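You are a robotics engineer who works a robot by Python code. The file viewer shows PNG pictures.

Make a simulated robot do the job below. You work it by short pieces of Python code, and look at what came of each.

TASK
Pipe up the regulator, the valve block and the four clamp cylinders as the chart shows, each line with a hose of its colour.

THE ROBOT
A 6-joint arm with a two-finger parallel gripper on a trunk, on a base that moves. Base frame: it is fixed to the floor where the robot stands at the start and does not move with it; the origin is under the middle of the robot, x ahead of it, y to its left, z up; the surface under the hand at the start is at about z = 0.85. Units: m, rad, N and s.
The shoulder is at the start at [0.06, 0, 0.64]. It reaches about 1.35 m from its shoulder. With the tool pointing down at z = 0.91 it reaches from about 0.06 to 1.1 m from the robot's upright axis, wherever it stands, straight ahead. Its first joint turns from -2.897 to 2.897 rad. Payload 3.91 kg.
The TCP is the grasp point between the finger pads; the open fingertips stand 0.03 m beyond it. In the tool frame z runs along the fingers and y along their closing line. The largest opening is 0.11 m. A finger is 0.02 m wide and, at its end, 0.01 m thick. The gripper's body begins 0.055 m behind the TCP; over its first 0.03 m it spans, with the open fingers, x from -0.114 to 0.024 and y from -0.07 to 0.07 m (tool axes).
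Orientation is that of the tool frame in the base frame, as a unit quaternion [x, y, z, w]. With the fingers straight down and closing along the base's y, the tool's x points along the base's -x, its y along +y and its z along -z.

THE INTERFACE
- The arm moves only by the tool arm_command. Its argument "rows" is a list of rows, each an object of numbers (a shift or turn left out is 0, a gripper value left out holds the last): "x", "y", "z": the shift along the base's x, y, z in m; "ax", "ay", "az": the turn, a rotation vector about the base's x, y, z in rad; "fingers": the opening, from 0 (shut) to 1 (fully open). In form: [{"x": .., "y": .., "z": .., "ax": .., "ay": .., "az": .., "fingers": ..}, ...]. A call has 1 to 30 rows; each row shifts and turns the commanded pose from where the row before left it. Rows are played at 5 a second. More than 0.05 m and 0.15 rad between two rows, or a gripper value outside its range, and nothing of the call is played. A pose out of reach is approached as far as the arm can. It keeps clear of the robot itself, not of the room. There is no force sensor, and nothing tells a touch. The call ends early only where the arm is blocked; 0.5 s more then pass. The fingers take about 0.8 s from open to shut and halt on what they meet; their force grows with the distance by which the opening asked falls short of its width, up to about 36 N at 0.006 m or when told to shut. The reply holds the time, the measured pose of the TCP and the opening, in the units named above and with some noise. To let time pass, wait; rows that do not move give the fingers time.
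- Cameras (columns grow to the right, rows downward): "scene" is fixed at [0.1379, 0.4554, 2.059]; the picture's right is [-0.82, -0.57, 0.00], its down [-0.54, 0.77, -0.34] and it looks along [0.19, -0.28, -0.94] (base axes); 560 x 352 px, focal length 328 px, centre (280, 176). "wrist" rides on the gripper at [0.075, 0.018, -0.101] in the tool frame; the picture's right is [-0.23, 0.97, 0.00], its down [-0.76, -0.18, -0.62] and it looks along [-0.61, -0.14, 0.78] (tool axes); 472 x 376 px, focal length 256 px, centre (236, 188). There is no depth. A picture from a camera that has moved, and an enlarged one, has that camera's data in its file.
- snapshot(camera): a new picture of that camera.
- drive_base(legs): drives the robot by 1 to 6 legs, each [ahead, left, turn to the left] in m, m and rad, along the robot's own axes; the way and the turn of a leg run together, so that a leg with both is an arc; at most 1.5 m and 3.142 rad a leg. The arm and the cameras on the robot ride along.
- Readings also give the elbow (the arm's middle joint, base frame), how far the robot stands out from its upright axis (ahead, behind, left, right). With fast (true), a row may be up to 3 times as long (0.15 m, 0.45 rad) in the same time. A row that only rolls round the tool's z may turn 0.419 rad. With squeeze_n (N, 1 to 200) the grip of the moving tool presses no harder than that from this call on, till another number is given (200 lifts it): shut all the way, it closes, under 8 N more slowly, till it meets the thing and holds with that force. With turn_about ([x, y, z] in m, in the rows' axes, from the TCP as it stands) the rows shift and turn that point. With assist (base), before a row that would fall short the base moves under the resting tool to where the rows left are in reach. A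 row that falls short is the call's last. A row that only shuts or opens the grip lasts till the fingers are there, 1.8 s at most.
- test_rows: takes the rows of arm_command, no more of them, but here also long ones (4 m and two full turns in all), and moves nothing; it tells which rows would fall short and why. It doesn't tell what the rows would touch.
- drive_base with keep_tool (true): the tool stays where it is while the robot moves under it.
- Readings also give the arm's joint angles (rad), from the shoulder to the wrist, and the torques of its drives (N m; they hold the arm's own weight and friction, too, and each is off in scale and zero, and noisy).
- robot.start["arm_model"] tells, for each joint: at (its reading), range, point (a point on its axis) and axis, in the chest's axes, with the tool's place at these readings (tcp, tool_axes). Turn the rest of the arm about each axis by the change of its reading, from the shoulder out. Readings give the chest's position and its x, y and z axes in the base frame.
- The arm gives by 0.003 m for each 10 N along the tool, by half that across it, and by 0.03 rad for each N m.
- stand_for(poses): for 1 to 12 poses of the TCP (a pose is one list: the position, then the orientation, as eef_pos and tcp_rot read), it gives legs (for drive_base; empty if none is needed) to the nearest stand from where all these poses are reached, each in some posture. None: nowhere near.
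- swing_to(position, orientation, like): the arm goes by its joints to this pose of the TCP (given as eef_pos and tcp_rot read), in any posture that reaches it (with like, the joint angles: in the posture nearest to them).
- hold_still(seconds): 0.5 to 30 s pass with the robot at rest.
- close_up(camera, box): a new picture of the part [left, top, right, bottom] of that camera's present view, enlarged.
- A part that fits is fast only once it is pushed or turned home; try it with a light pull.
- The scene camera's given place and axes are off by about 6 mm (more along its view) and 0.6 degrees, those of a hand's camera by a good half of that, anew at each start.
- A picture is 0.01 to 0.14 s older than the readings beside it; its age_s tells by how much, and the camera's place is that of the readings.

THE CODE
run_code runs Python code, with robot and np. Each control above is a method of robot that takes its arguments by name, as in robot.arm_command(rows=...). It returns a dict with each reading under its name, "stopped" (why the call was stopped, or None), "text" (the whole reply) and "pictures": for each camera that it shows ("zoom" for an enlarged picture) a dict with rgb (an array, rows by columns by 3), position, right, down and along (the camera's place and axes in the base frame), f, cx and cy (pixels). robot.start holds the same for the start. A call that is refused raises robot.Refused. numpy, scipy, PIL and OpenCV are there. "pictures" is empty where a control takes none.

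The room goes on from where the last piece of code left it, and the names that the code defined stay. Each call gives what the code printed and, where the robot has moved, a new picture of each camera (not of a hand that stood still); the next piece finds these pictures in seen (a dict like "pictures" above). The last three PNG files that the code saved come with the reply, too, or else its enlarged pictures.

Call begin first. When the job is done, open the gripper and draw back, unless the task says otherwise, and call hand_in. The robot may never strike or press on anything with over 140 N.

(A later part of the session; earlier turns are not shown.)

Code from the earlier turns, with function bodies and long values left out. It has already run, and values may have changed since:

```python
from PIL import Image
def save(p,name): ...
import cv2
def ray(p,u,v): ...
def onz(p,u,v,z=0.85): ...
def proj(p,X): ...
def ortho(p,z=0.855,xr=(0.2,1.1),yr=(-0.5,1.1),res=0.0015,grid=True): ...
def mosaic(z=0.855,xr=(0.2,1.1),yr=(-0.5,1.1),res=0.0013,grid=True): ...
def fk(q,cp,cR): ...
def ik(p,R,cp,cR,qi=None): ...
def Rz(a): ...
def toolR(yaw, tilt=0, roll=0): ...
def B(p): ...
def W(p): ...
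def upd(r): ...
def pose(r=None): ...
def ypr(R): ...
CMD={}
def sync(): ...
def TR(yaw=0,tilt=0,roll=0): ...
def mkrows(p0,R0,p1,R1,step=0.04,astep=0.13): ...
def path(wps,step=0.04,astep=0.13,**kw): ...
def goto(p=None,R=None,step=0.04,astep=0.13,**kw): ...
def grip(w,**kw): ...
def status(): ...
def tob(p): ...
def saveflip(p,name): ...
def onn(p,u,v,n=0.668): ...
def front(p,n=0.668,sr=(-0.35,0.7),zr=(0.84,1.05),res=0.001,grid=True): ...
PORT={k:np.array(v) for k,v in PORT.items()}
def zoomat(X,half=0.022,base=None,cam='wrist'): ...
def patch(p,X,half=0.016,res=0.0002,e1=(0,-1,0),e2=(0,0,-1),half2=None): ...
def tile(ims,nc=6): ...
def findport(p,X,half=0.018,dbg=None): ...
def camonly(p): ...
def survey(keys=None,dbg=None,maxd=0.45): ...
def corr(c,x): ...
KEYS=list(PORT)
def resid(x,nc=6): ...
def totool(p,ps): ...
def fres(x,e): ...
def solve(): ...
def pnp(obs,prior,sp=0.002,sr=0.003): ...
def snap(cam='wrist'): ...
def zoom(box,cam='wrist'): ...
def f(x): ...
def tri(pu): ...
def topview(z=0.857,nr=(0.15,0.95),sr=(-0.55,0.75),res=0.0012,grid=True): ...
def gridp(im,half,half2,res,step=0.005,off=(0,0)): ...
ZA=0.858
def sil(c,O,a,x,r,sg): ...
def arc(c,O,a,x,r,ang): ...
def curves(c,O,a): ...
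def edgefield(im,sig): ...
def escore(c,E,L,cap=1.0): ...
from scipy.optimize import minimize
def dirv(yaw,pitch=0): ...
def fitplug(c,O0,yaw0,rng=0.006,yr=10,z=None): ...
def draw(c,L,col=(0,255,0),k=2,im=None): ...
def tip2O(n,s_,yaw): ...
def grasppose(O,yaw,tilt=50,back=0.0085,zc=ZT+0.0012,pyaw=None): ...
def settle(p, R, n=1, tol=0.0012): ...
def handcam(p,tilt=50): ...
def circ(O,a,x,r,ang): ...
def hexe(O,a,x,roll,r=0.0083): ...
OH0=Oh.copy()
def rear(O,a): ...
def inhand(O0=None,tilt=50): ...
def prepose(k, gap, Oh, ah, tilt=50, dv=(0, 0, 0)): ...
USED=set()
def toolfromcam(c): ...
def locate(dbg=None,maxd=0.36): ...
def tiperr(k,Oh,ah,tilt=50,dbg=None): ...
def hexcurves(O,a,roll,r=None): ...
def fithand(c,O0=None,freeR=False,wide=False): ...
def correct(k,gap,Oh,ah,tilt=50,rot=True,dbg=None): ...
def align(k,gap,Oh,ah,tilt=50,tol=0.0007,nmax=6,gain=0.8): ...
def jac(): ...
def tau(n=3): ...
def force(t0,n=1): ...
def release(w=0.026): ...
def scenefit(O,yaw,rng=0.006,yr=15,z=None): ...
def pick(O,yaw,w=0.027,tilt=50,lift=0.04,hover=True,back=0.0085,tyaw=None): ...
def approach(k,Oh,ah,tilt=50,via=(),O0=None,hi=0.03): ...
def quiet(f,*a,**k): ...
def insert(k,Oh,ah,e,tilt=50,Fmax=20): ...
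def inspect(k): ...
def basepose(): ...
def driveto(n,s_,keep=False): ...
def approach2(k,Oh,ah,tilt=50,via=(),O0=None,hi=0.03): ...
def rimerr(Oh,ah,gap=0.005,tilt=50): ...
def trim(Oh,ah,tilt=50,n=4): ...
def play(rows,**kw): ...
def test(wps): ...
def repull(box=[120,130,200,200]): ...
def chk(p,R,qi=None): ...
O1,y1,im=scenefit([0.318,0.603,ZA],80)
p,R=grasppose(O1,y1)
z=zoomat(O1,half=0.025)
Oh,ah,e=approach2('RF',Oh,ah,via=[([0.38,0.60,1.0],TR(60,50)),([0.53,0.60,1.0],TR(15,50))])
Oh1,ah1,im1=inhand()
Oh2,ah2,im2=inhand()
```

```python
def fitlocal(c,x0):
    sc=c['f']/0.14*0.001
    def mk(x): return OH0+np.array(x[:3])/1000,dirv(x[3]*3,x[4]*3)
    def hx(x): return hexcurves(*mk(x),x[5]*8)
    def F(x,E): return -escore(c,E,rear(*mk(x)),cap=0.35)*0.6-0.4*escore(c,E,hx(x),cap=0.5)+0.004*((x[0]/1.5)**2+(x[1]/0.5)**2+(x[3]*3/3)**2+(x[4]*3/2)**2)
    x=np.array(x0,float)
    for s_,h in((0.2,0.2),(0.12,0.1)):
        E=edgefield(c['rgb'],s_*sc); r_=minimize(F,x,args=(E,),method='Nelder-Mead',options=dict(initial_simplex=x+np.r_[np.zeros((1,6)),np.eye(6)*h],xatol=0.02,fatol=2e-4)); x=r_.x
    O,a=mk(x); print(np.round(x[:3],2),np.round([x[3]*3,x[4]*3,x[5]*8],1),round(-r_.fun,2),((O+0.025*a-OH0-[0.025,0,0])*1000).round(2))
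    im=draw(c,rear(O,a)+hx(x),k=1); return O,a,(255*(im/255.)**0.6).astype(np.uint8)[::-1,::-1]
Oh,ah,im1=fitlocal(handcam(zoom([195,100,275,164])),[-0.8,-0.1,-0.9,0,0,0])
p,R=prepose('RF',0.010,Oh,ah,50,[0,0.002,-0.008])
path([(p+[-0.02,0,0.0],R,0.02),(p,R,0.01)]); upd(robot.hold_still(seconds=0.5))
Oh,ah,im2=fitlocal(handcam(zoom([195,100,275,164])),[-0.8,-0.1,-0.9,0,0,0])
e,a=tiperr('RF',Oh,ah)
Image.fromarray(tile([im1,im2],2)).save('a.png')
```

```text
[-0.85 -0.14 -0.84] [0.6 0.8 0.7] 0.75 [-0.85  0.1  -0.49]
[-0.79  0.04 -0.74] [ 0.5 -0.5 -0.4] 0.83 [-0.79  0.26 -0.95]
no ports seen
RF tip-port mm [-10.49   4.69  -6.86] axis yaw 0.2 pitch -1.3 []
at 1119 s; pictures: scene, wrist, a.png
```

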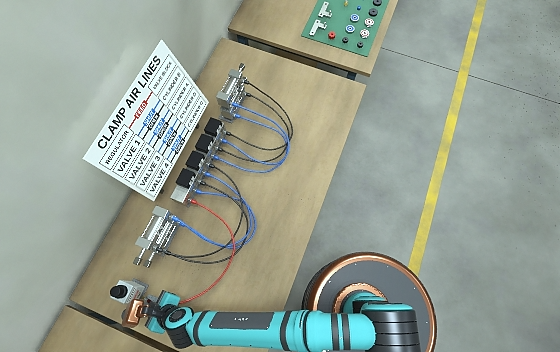

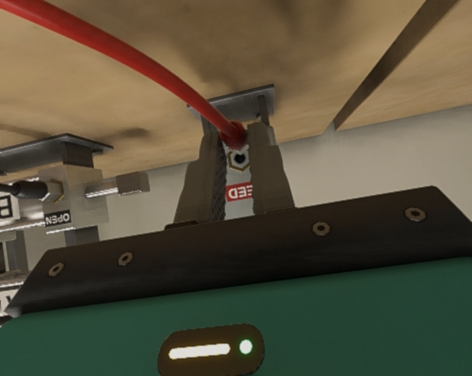

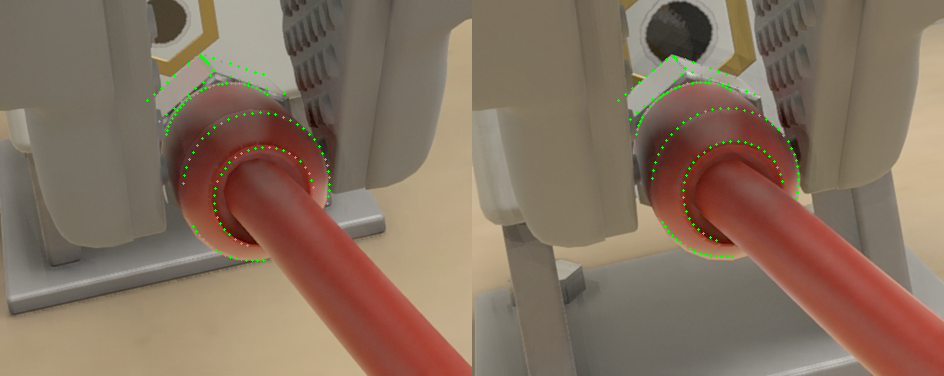

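```python
Oh=OH0+np.array([-0.8,0,-0.8])/1000; ah=dirv(0.3,0)
goto(CMD['p']+[0,-0.001,-0.002],TR(0,50)); upd(robot.hold_still(seconds=0.5))
z=zoomat(PORT['RF'],half=0.016); dbg=[]; X,s_,r_=findport(z,PORT['RF'],half=0.011,dbg=dbg); print(s_,r_)
t,R_=toolfromcam(z); A=R_@TR(0,50).T; e=t+A@(Oh+0.025*ah)-X; print('tip-port',(e*1000).round(2),np.degrees(A@ah)[1:].round(1))
goto(CMD['p']+np.array([-0.005,0,0])-e,step=0.005); upd(robot.hold_still(seconds=0.5))
d,sc,im=rimerr(Oh,ah); tiperr('RF',Oh,ah)
Image.fromarray(tile([im,dbg[0]],2)).save('a.png')
```

```text
0.93891835 0.004105434782608699
tip-port [-10.23   2.97  -8.65] [ 0.5 -0.2]
rim: port-tip dy 0.60 dz -0.60 score 0.95
no ports seen
RF tip-port mm [-3.94 -1.24  1.11] axis yaw 0.5 pitch -0.3 []
at 1122 s; pictures: scene, wrist, a.png
```

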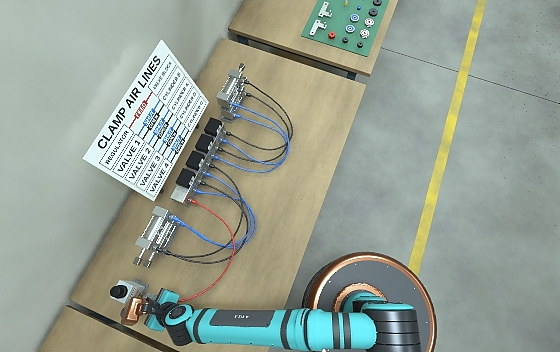

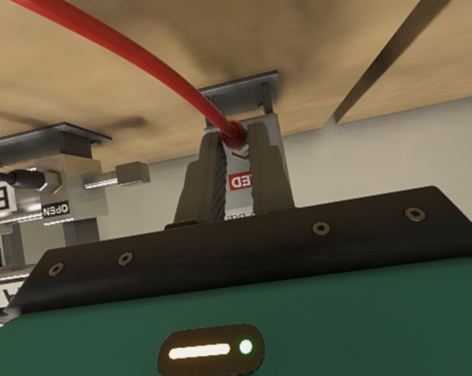

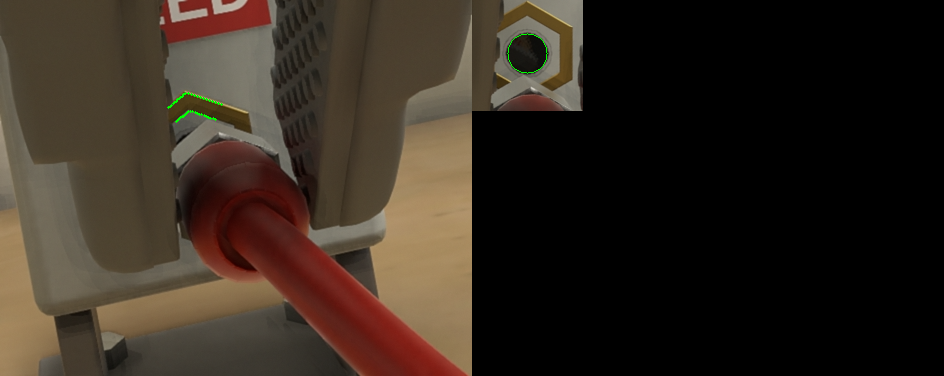

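```python
goto(CMD['p']+[0,0.0005,-0.0005])
ok=insert('RF',Oh,ah,np.array([-0.005,0,0]))
repull([5,165,95,235])
Image.fromarray(zoom([195,100,275,180])['rgb'][::-1,::-1]).save('a.png')
```

```text
cmd   8.0  F [ 1.3 -1.   1.2]  tip [ 3.2 -0.1  0.1] yaw 0.6 pitch -0.4
  cmd  12.0  F [ 1.9 -1.7  1. ]  tip [ 6.5  0.1 -0.1] yaw 0.7 pitch -0.4
  cmd  15.0  F [7.5 0.  1.6]  tip [ 7.1 -0.2 -1.1] yaw 0.5 pitch -0.6
  cmd  18.0  F [14.   0.1  2.9]  tip [ 9.1 -0.8 -1.2] yaw 0.4 pitch -0.6
  cmd  20.0  F [8.4 0.3 1.1]  tip [11.9  0.8 -1.5] yaw 0.4 pitch -0.2
  cmd  22.0  F [13.2  1.3  3.4]  tip [12.5 -0.5 -0. ] yaw 0.3 pitch -0.7
  cmd  24.0  F [16.8  0.2  3.8]  tip [14.  -0.4  0.4] yaw 0.5 pitch -0.7
  cmd  26.0  F [21.4 -0.3  3.5]  tip [14.2  0.5  0. ] yaw 0.4 pitch -0.9
  cmd  19.2  F [-3.4 -3.1 -0.8]  tip [13.5  1.3  0.1] yaw 0.7 pitch 0.3
  cmd  17.7  F [-9.2 -2.8  0.4]  tip [12.9  0.3 -0.2] yaw 0.6 pitch 0.5
  cmd  20.0  F [-1.8 -1.8 -1.1]  tip [12.8  0.2 -0.2] yaw 0.5 pitch 0.4
RF NOT SURE
pull [-6.4 -2.8 -1.3] picture shift px [-1.66  2.18] mm per px 0.119
at 1138 s; pictures: scene, wrist, a.png
```

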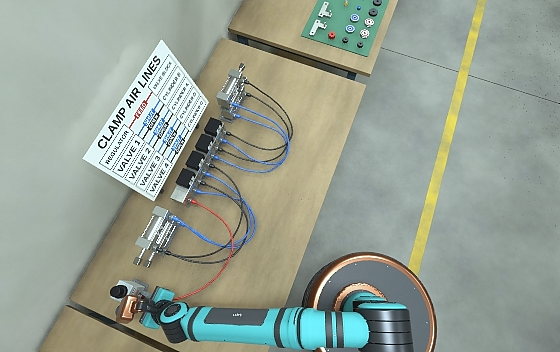

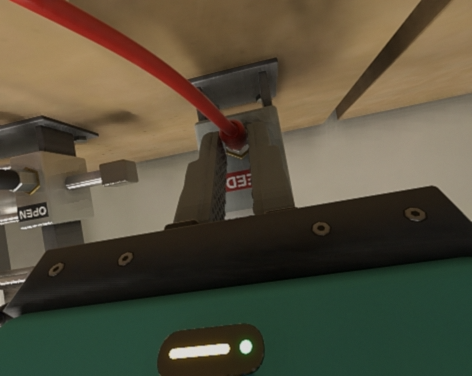

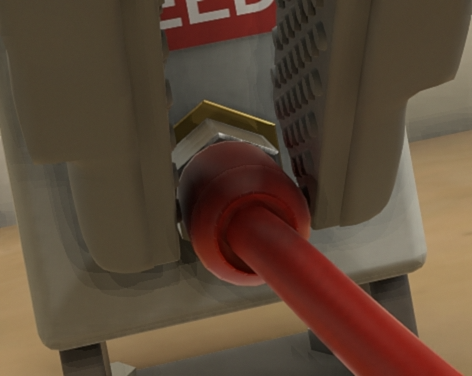

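```python
release(0.026); USED.add('RF')
goto([0.45,0.52,1.15]); grip(0.11)
goto([0.40,0.30,1.18],TR(0,45)); driveto(-0.25,0.15)
goto([0.42,0.07,1.14],TR(0,55)); upd(robot.hold_still(seconds=1))
z=zoom([130,60,370,250]); saveflip(z,'a.png')
goto([0.22,0.10,1.20],TR(0,30)); upd(robot.hold_still(seconds=2)); status()
b=snap('scene'); ims=[]
for k in KEYS:
    zs=zoomat(PORT[k]-[0.015,0,0],half=0.03,base=b,cam='scene')
    im=patch(zs,PORT[k]-[0.014,0,0],0.018,0.0002,(0,-1,0),(-1,0,0),0.028).copy()
    for dn in(0,0.012,0.032):
        r_=int(round((0.028-0.014+dn)/0.0002)); im[r_,:25]=(0,255,0); im[r_,-25:]=(0,255,0)
    cv2.putText(im,k,(4,275),0,0.7,(255,255,0),2); ims.append(im)
Image.fromarray(tile(ims,9)).save('b.png')
Image.fromarray(topview()).save('c.png')
```

```text
base [-0.251  0.155  0.019]
t 1153.6 p [0.2192 0.0992 1.1994] yaw/tilt/roll [-0.09 30.24  0.09] err mm [-0.8 -0.8 -0.6] grip 0.11 q [0.206, -0.442, 0.0, 1.759, 0.096, 1.304, -0.183]
at 1154 s; pictures: scene, wrist, a.png, b.png, c.png
```

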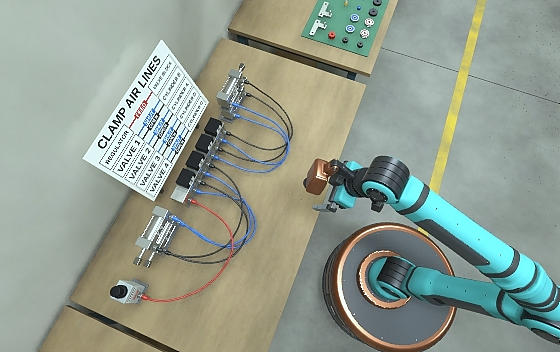

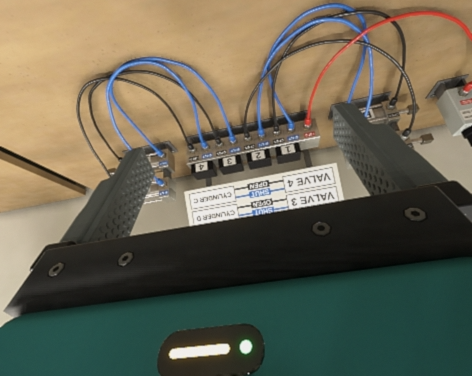

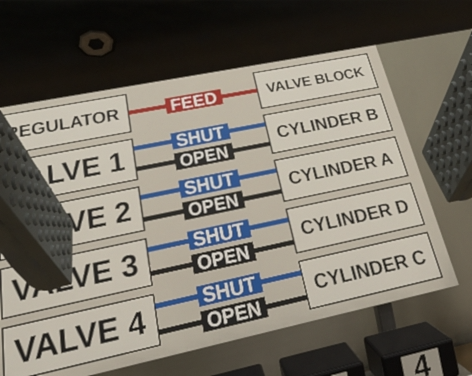

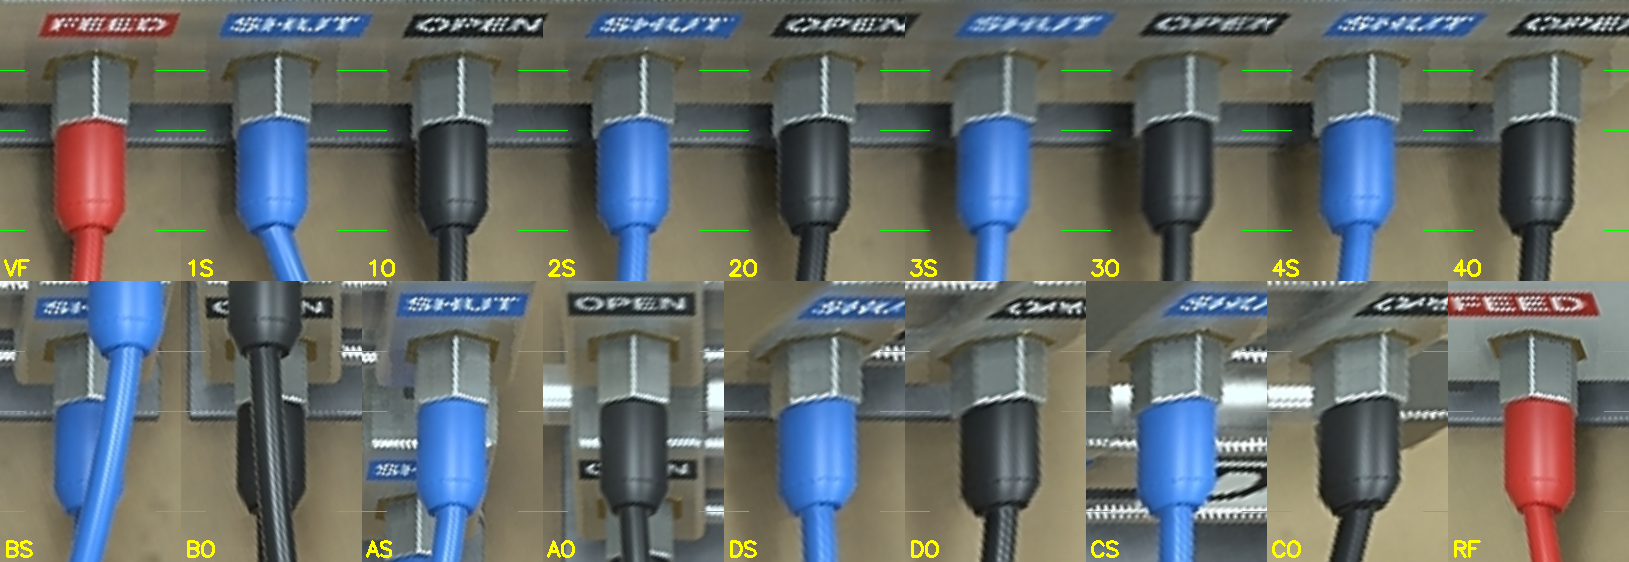

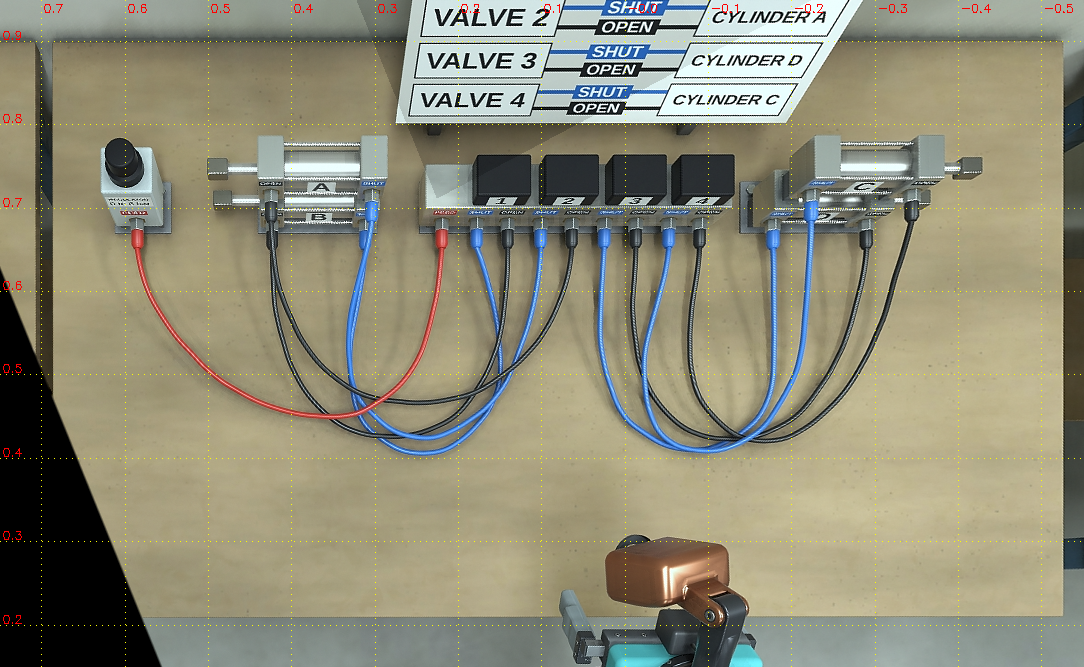

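```python
upd(robot.hold_still(seconds=5))
a=np.asarray(robot.start['pictures']['scene']['rgb']).astype(np.uint8); b=np.asarray(robot.snapshot(camera='scene')['pictures']['scene']['rgb']).astype(np.uint8)
d=np.clip(np.abs(a.astype(int)-b).max(2)*3,0,255).astype(np.uint8)
Image.fromarray(np.vstack([cv2.resize(np.dstack([d]*3),None,fx=2,fy=2),np.hstack([cv2.resize(x[0:60,280:420],None,fx=4,fy=4,interpolation=cv2.INTER_CUBIC) for x in(a,b)])])).save('a.png')
```

```text
at 1159 s; pictures: scene, wrist, a.png
```

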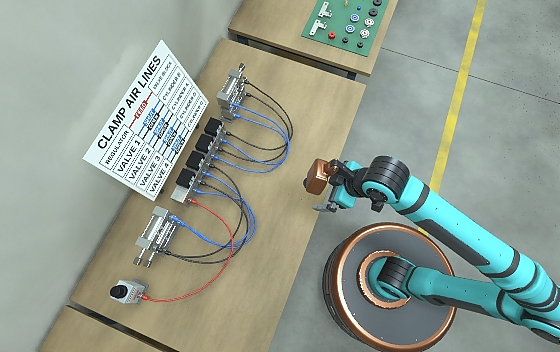

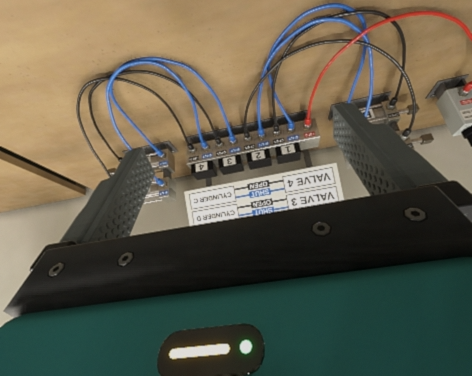

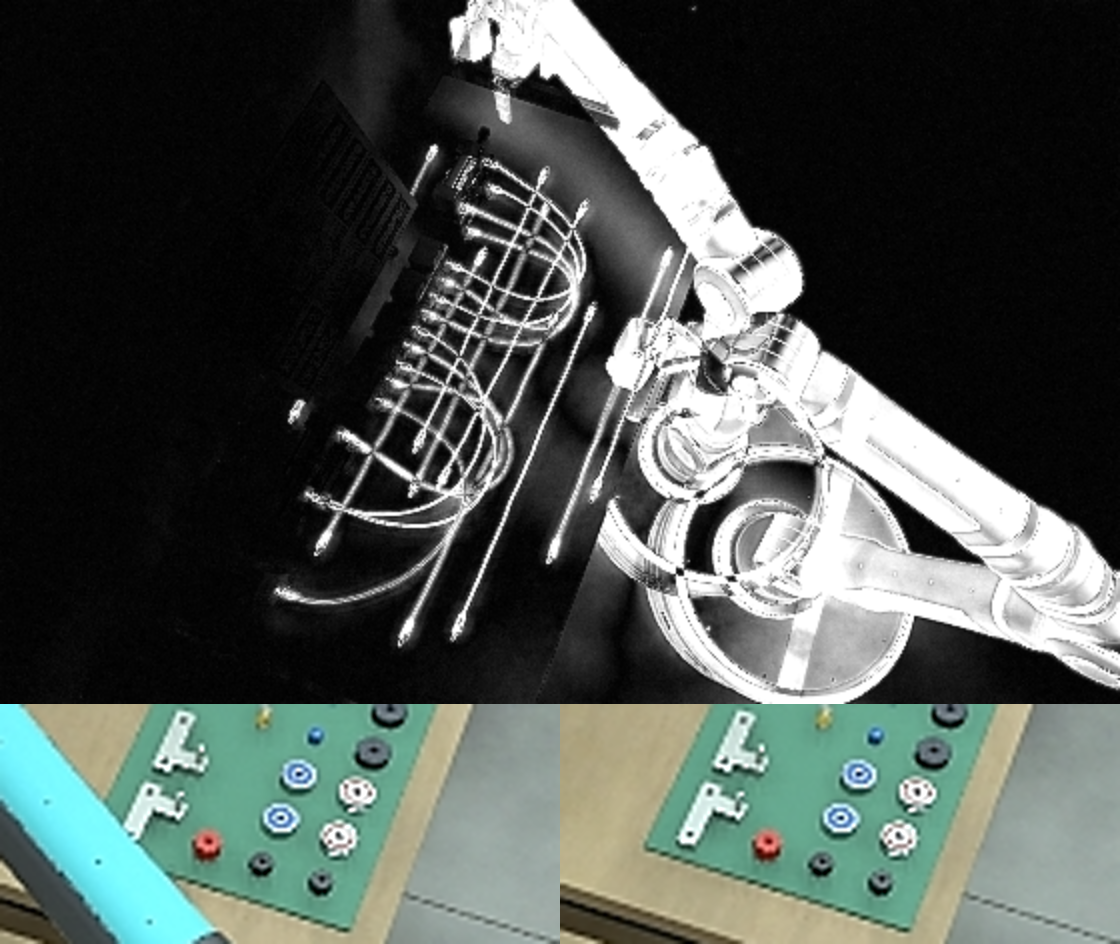

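Request:
hand_in()

```text
Handed in.
```

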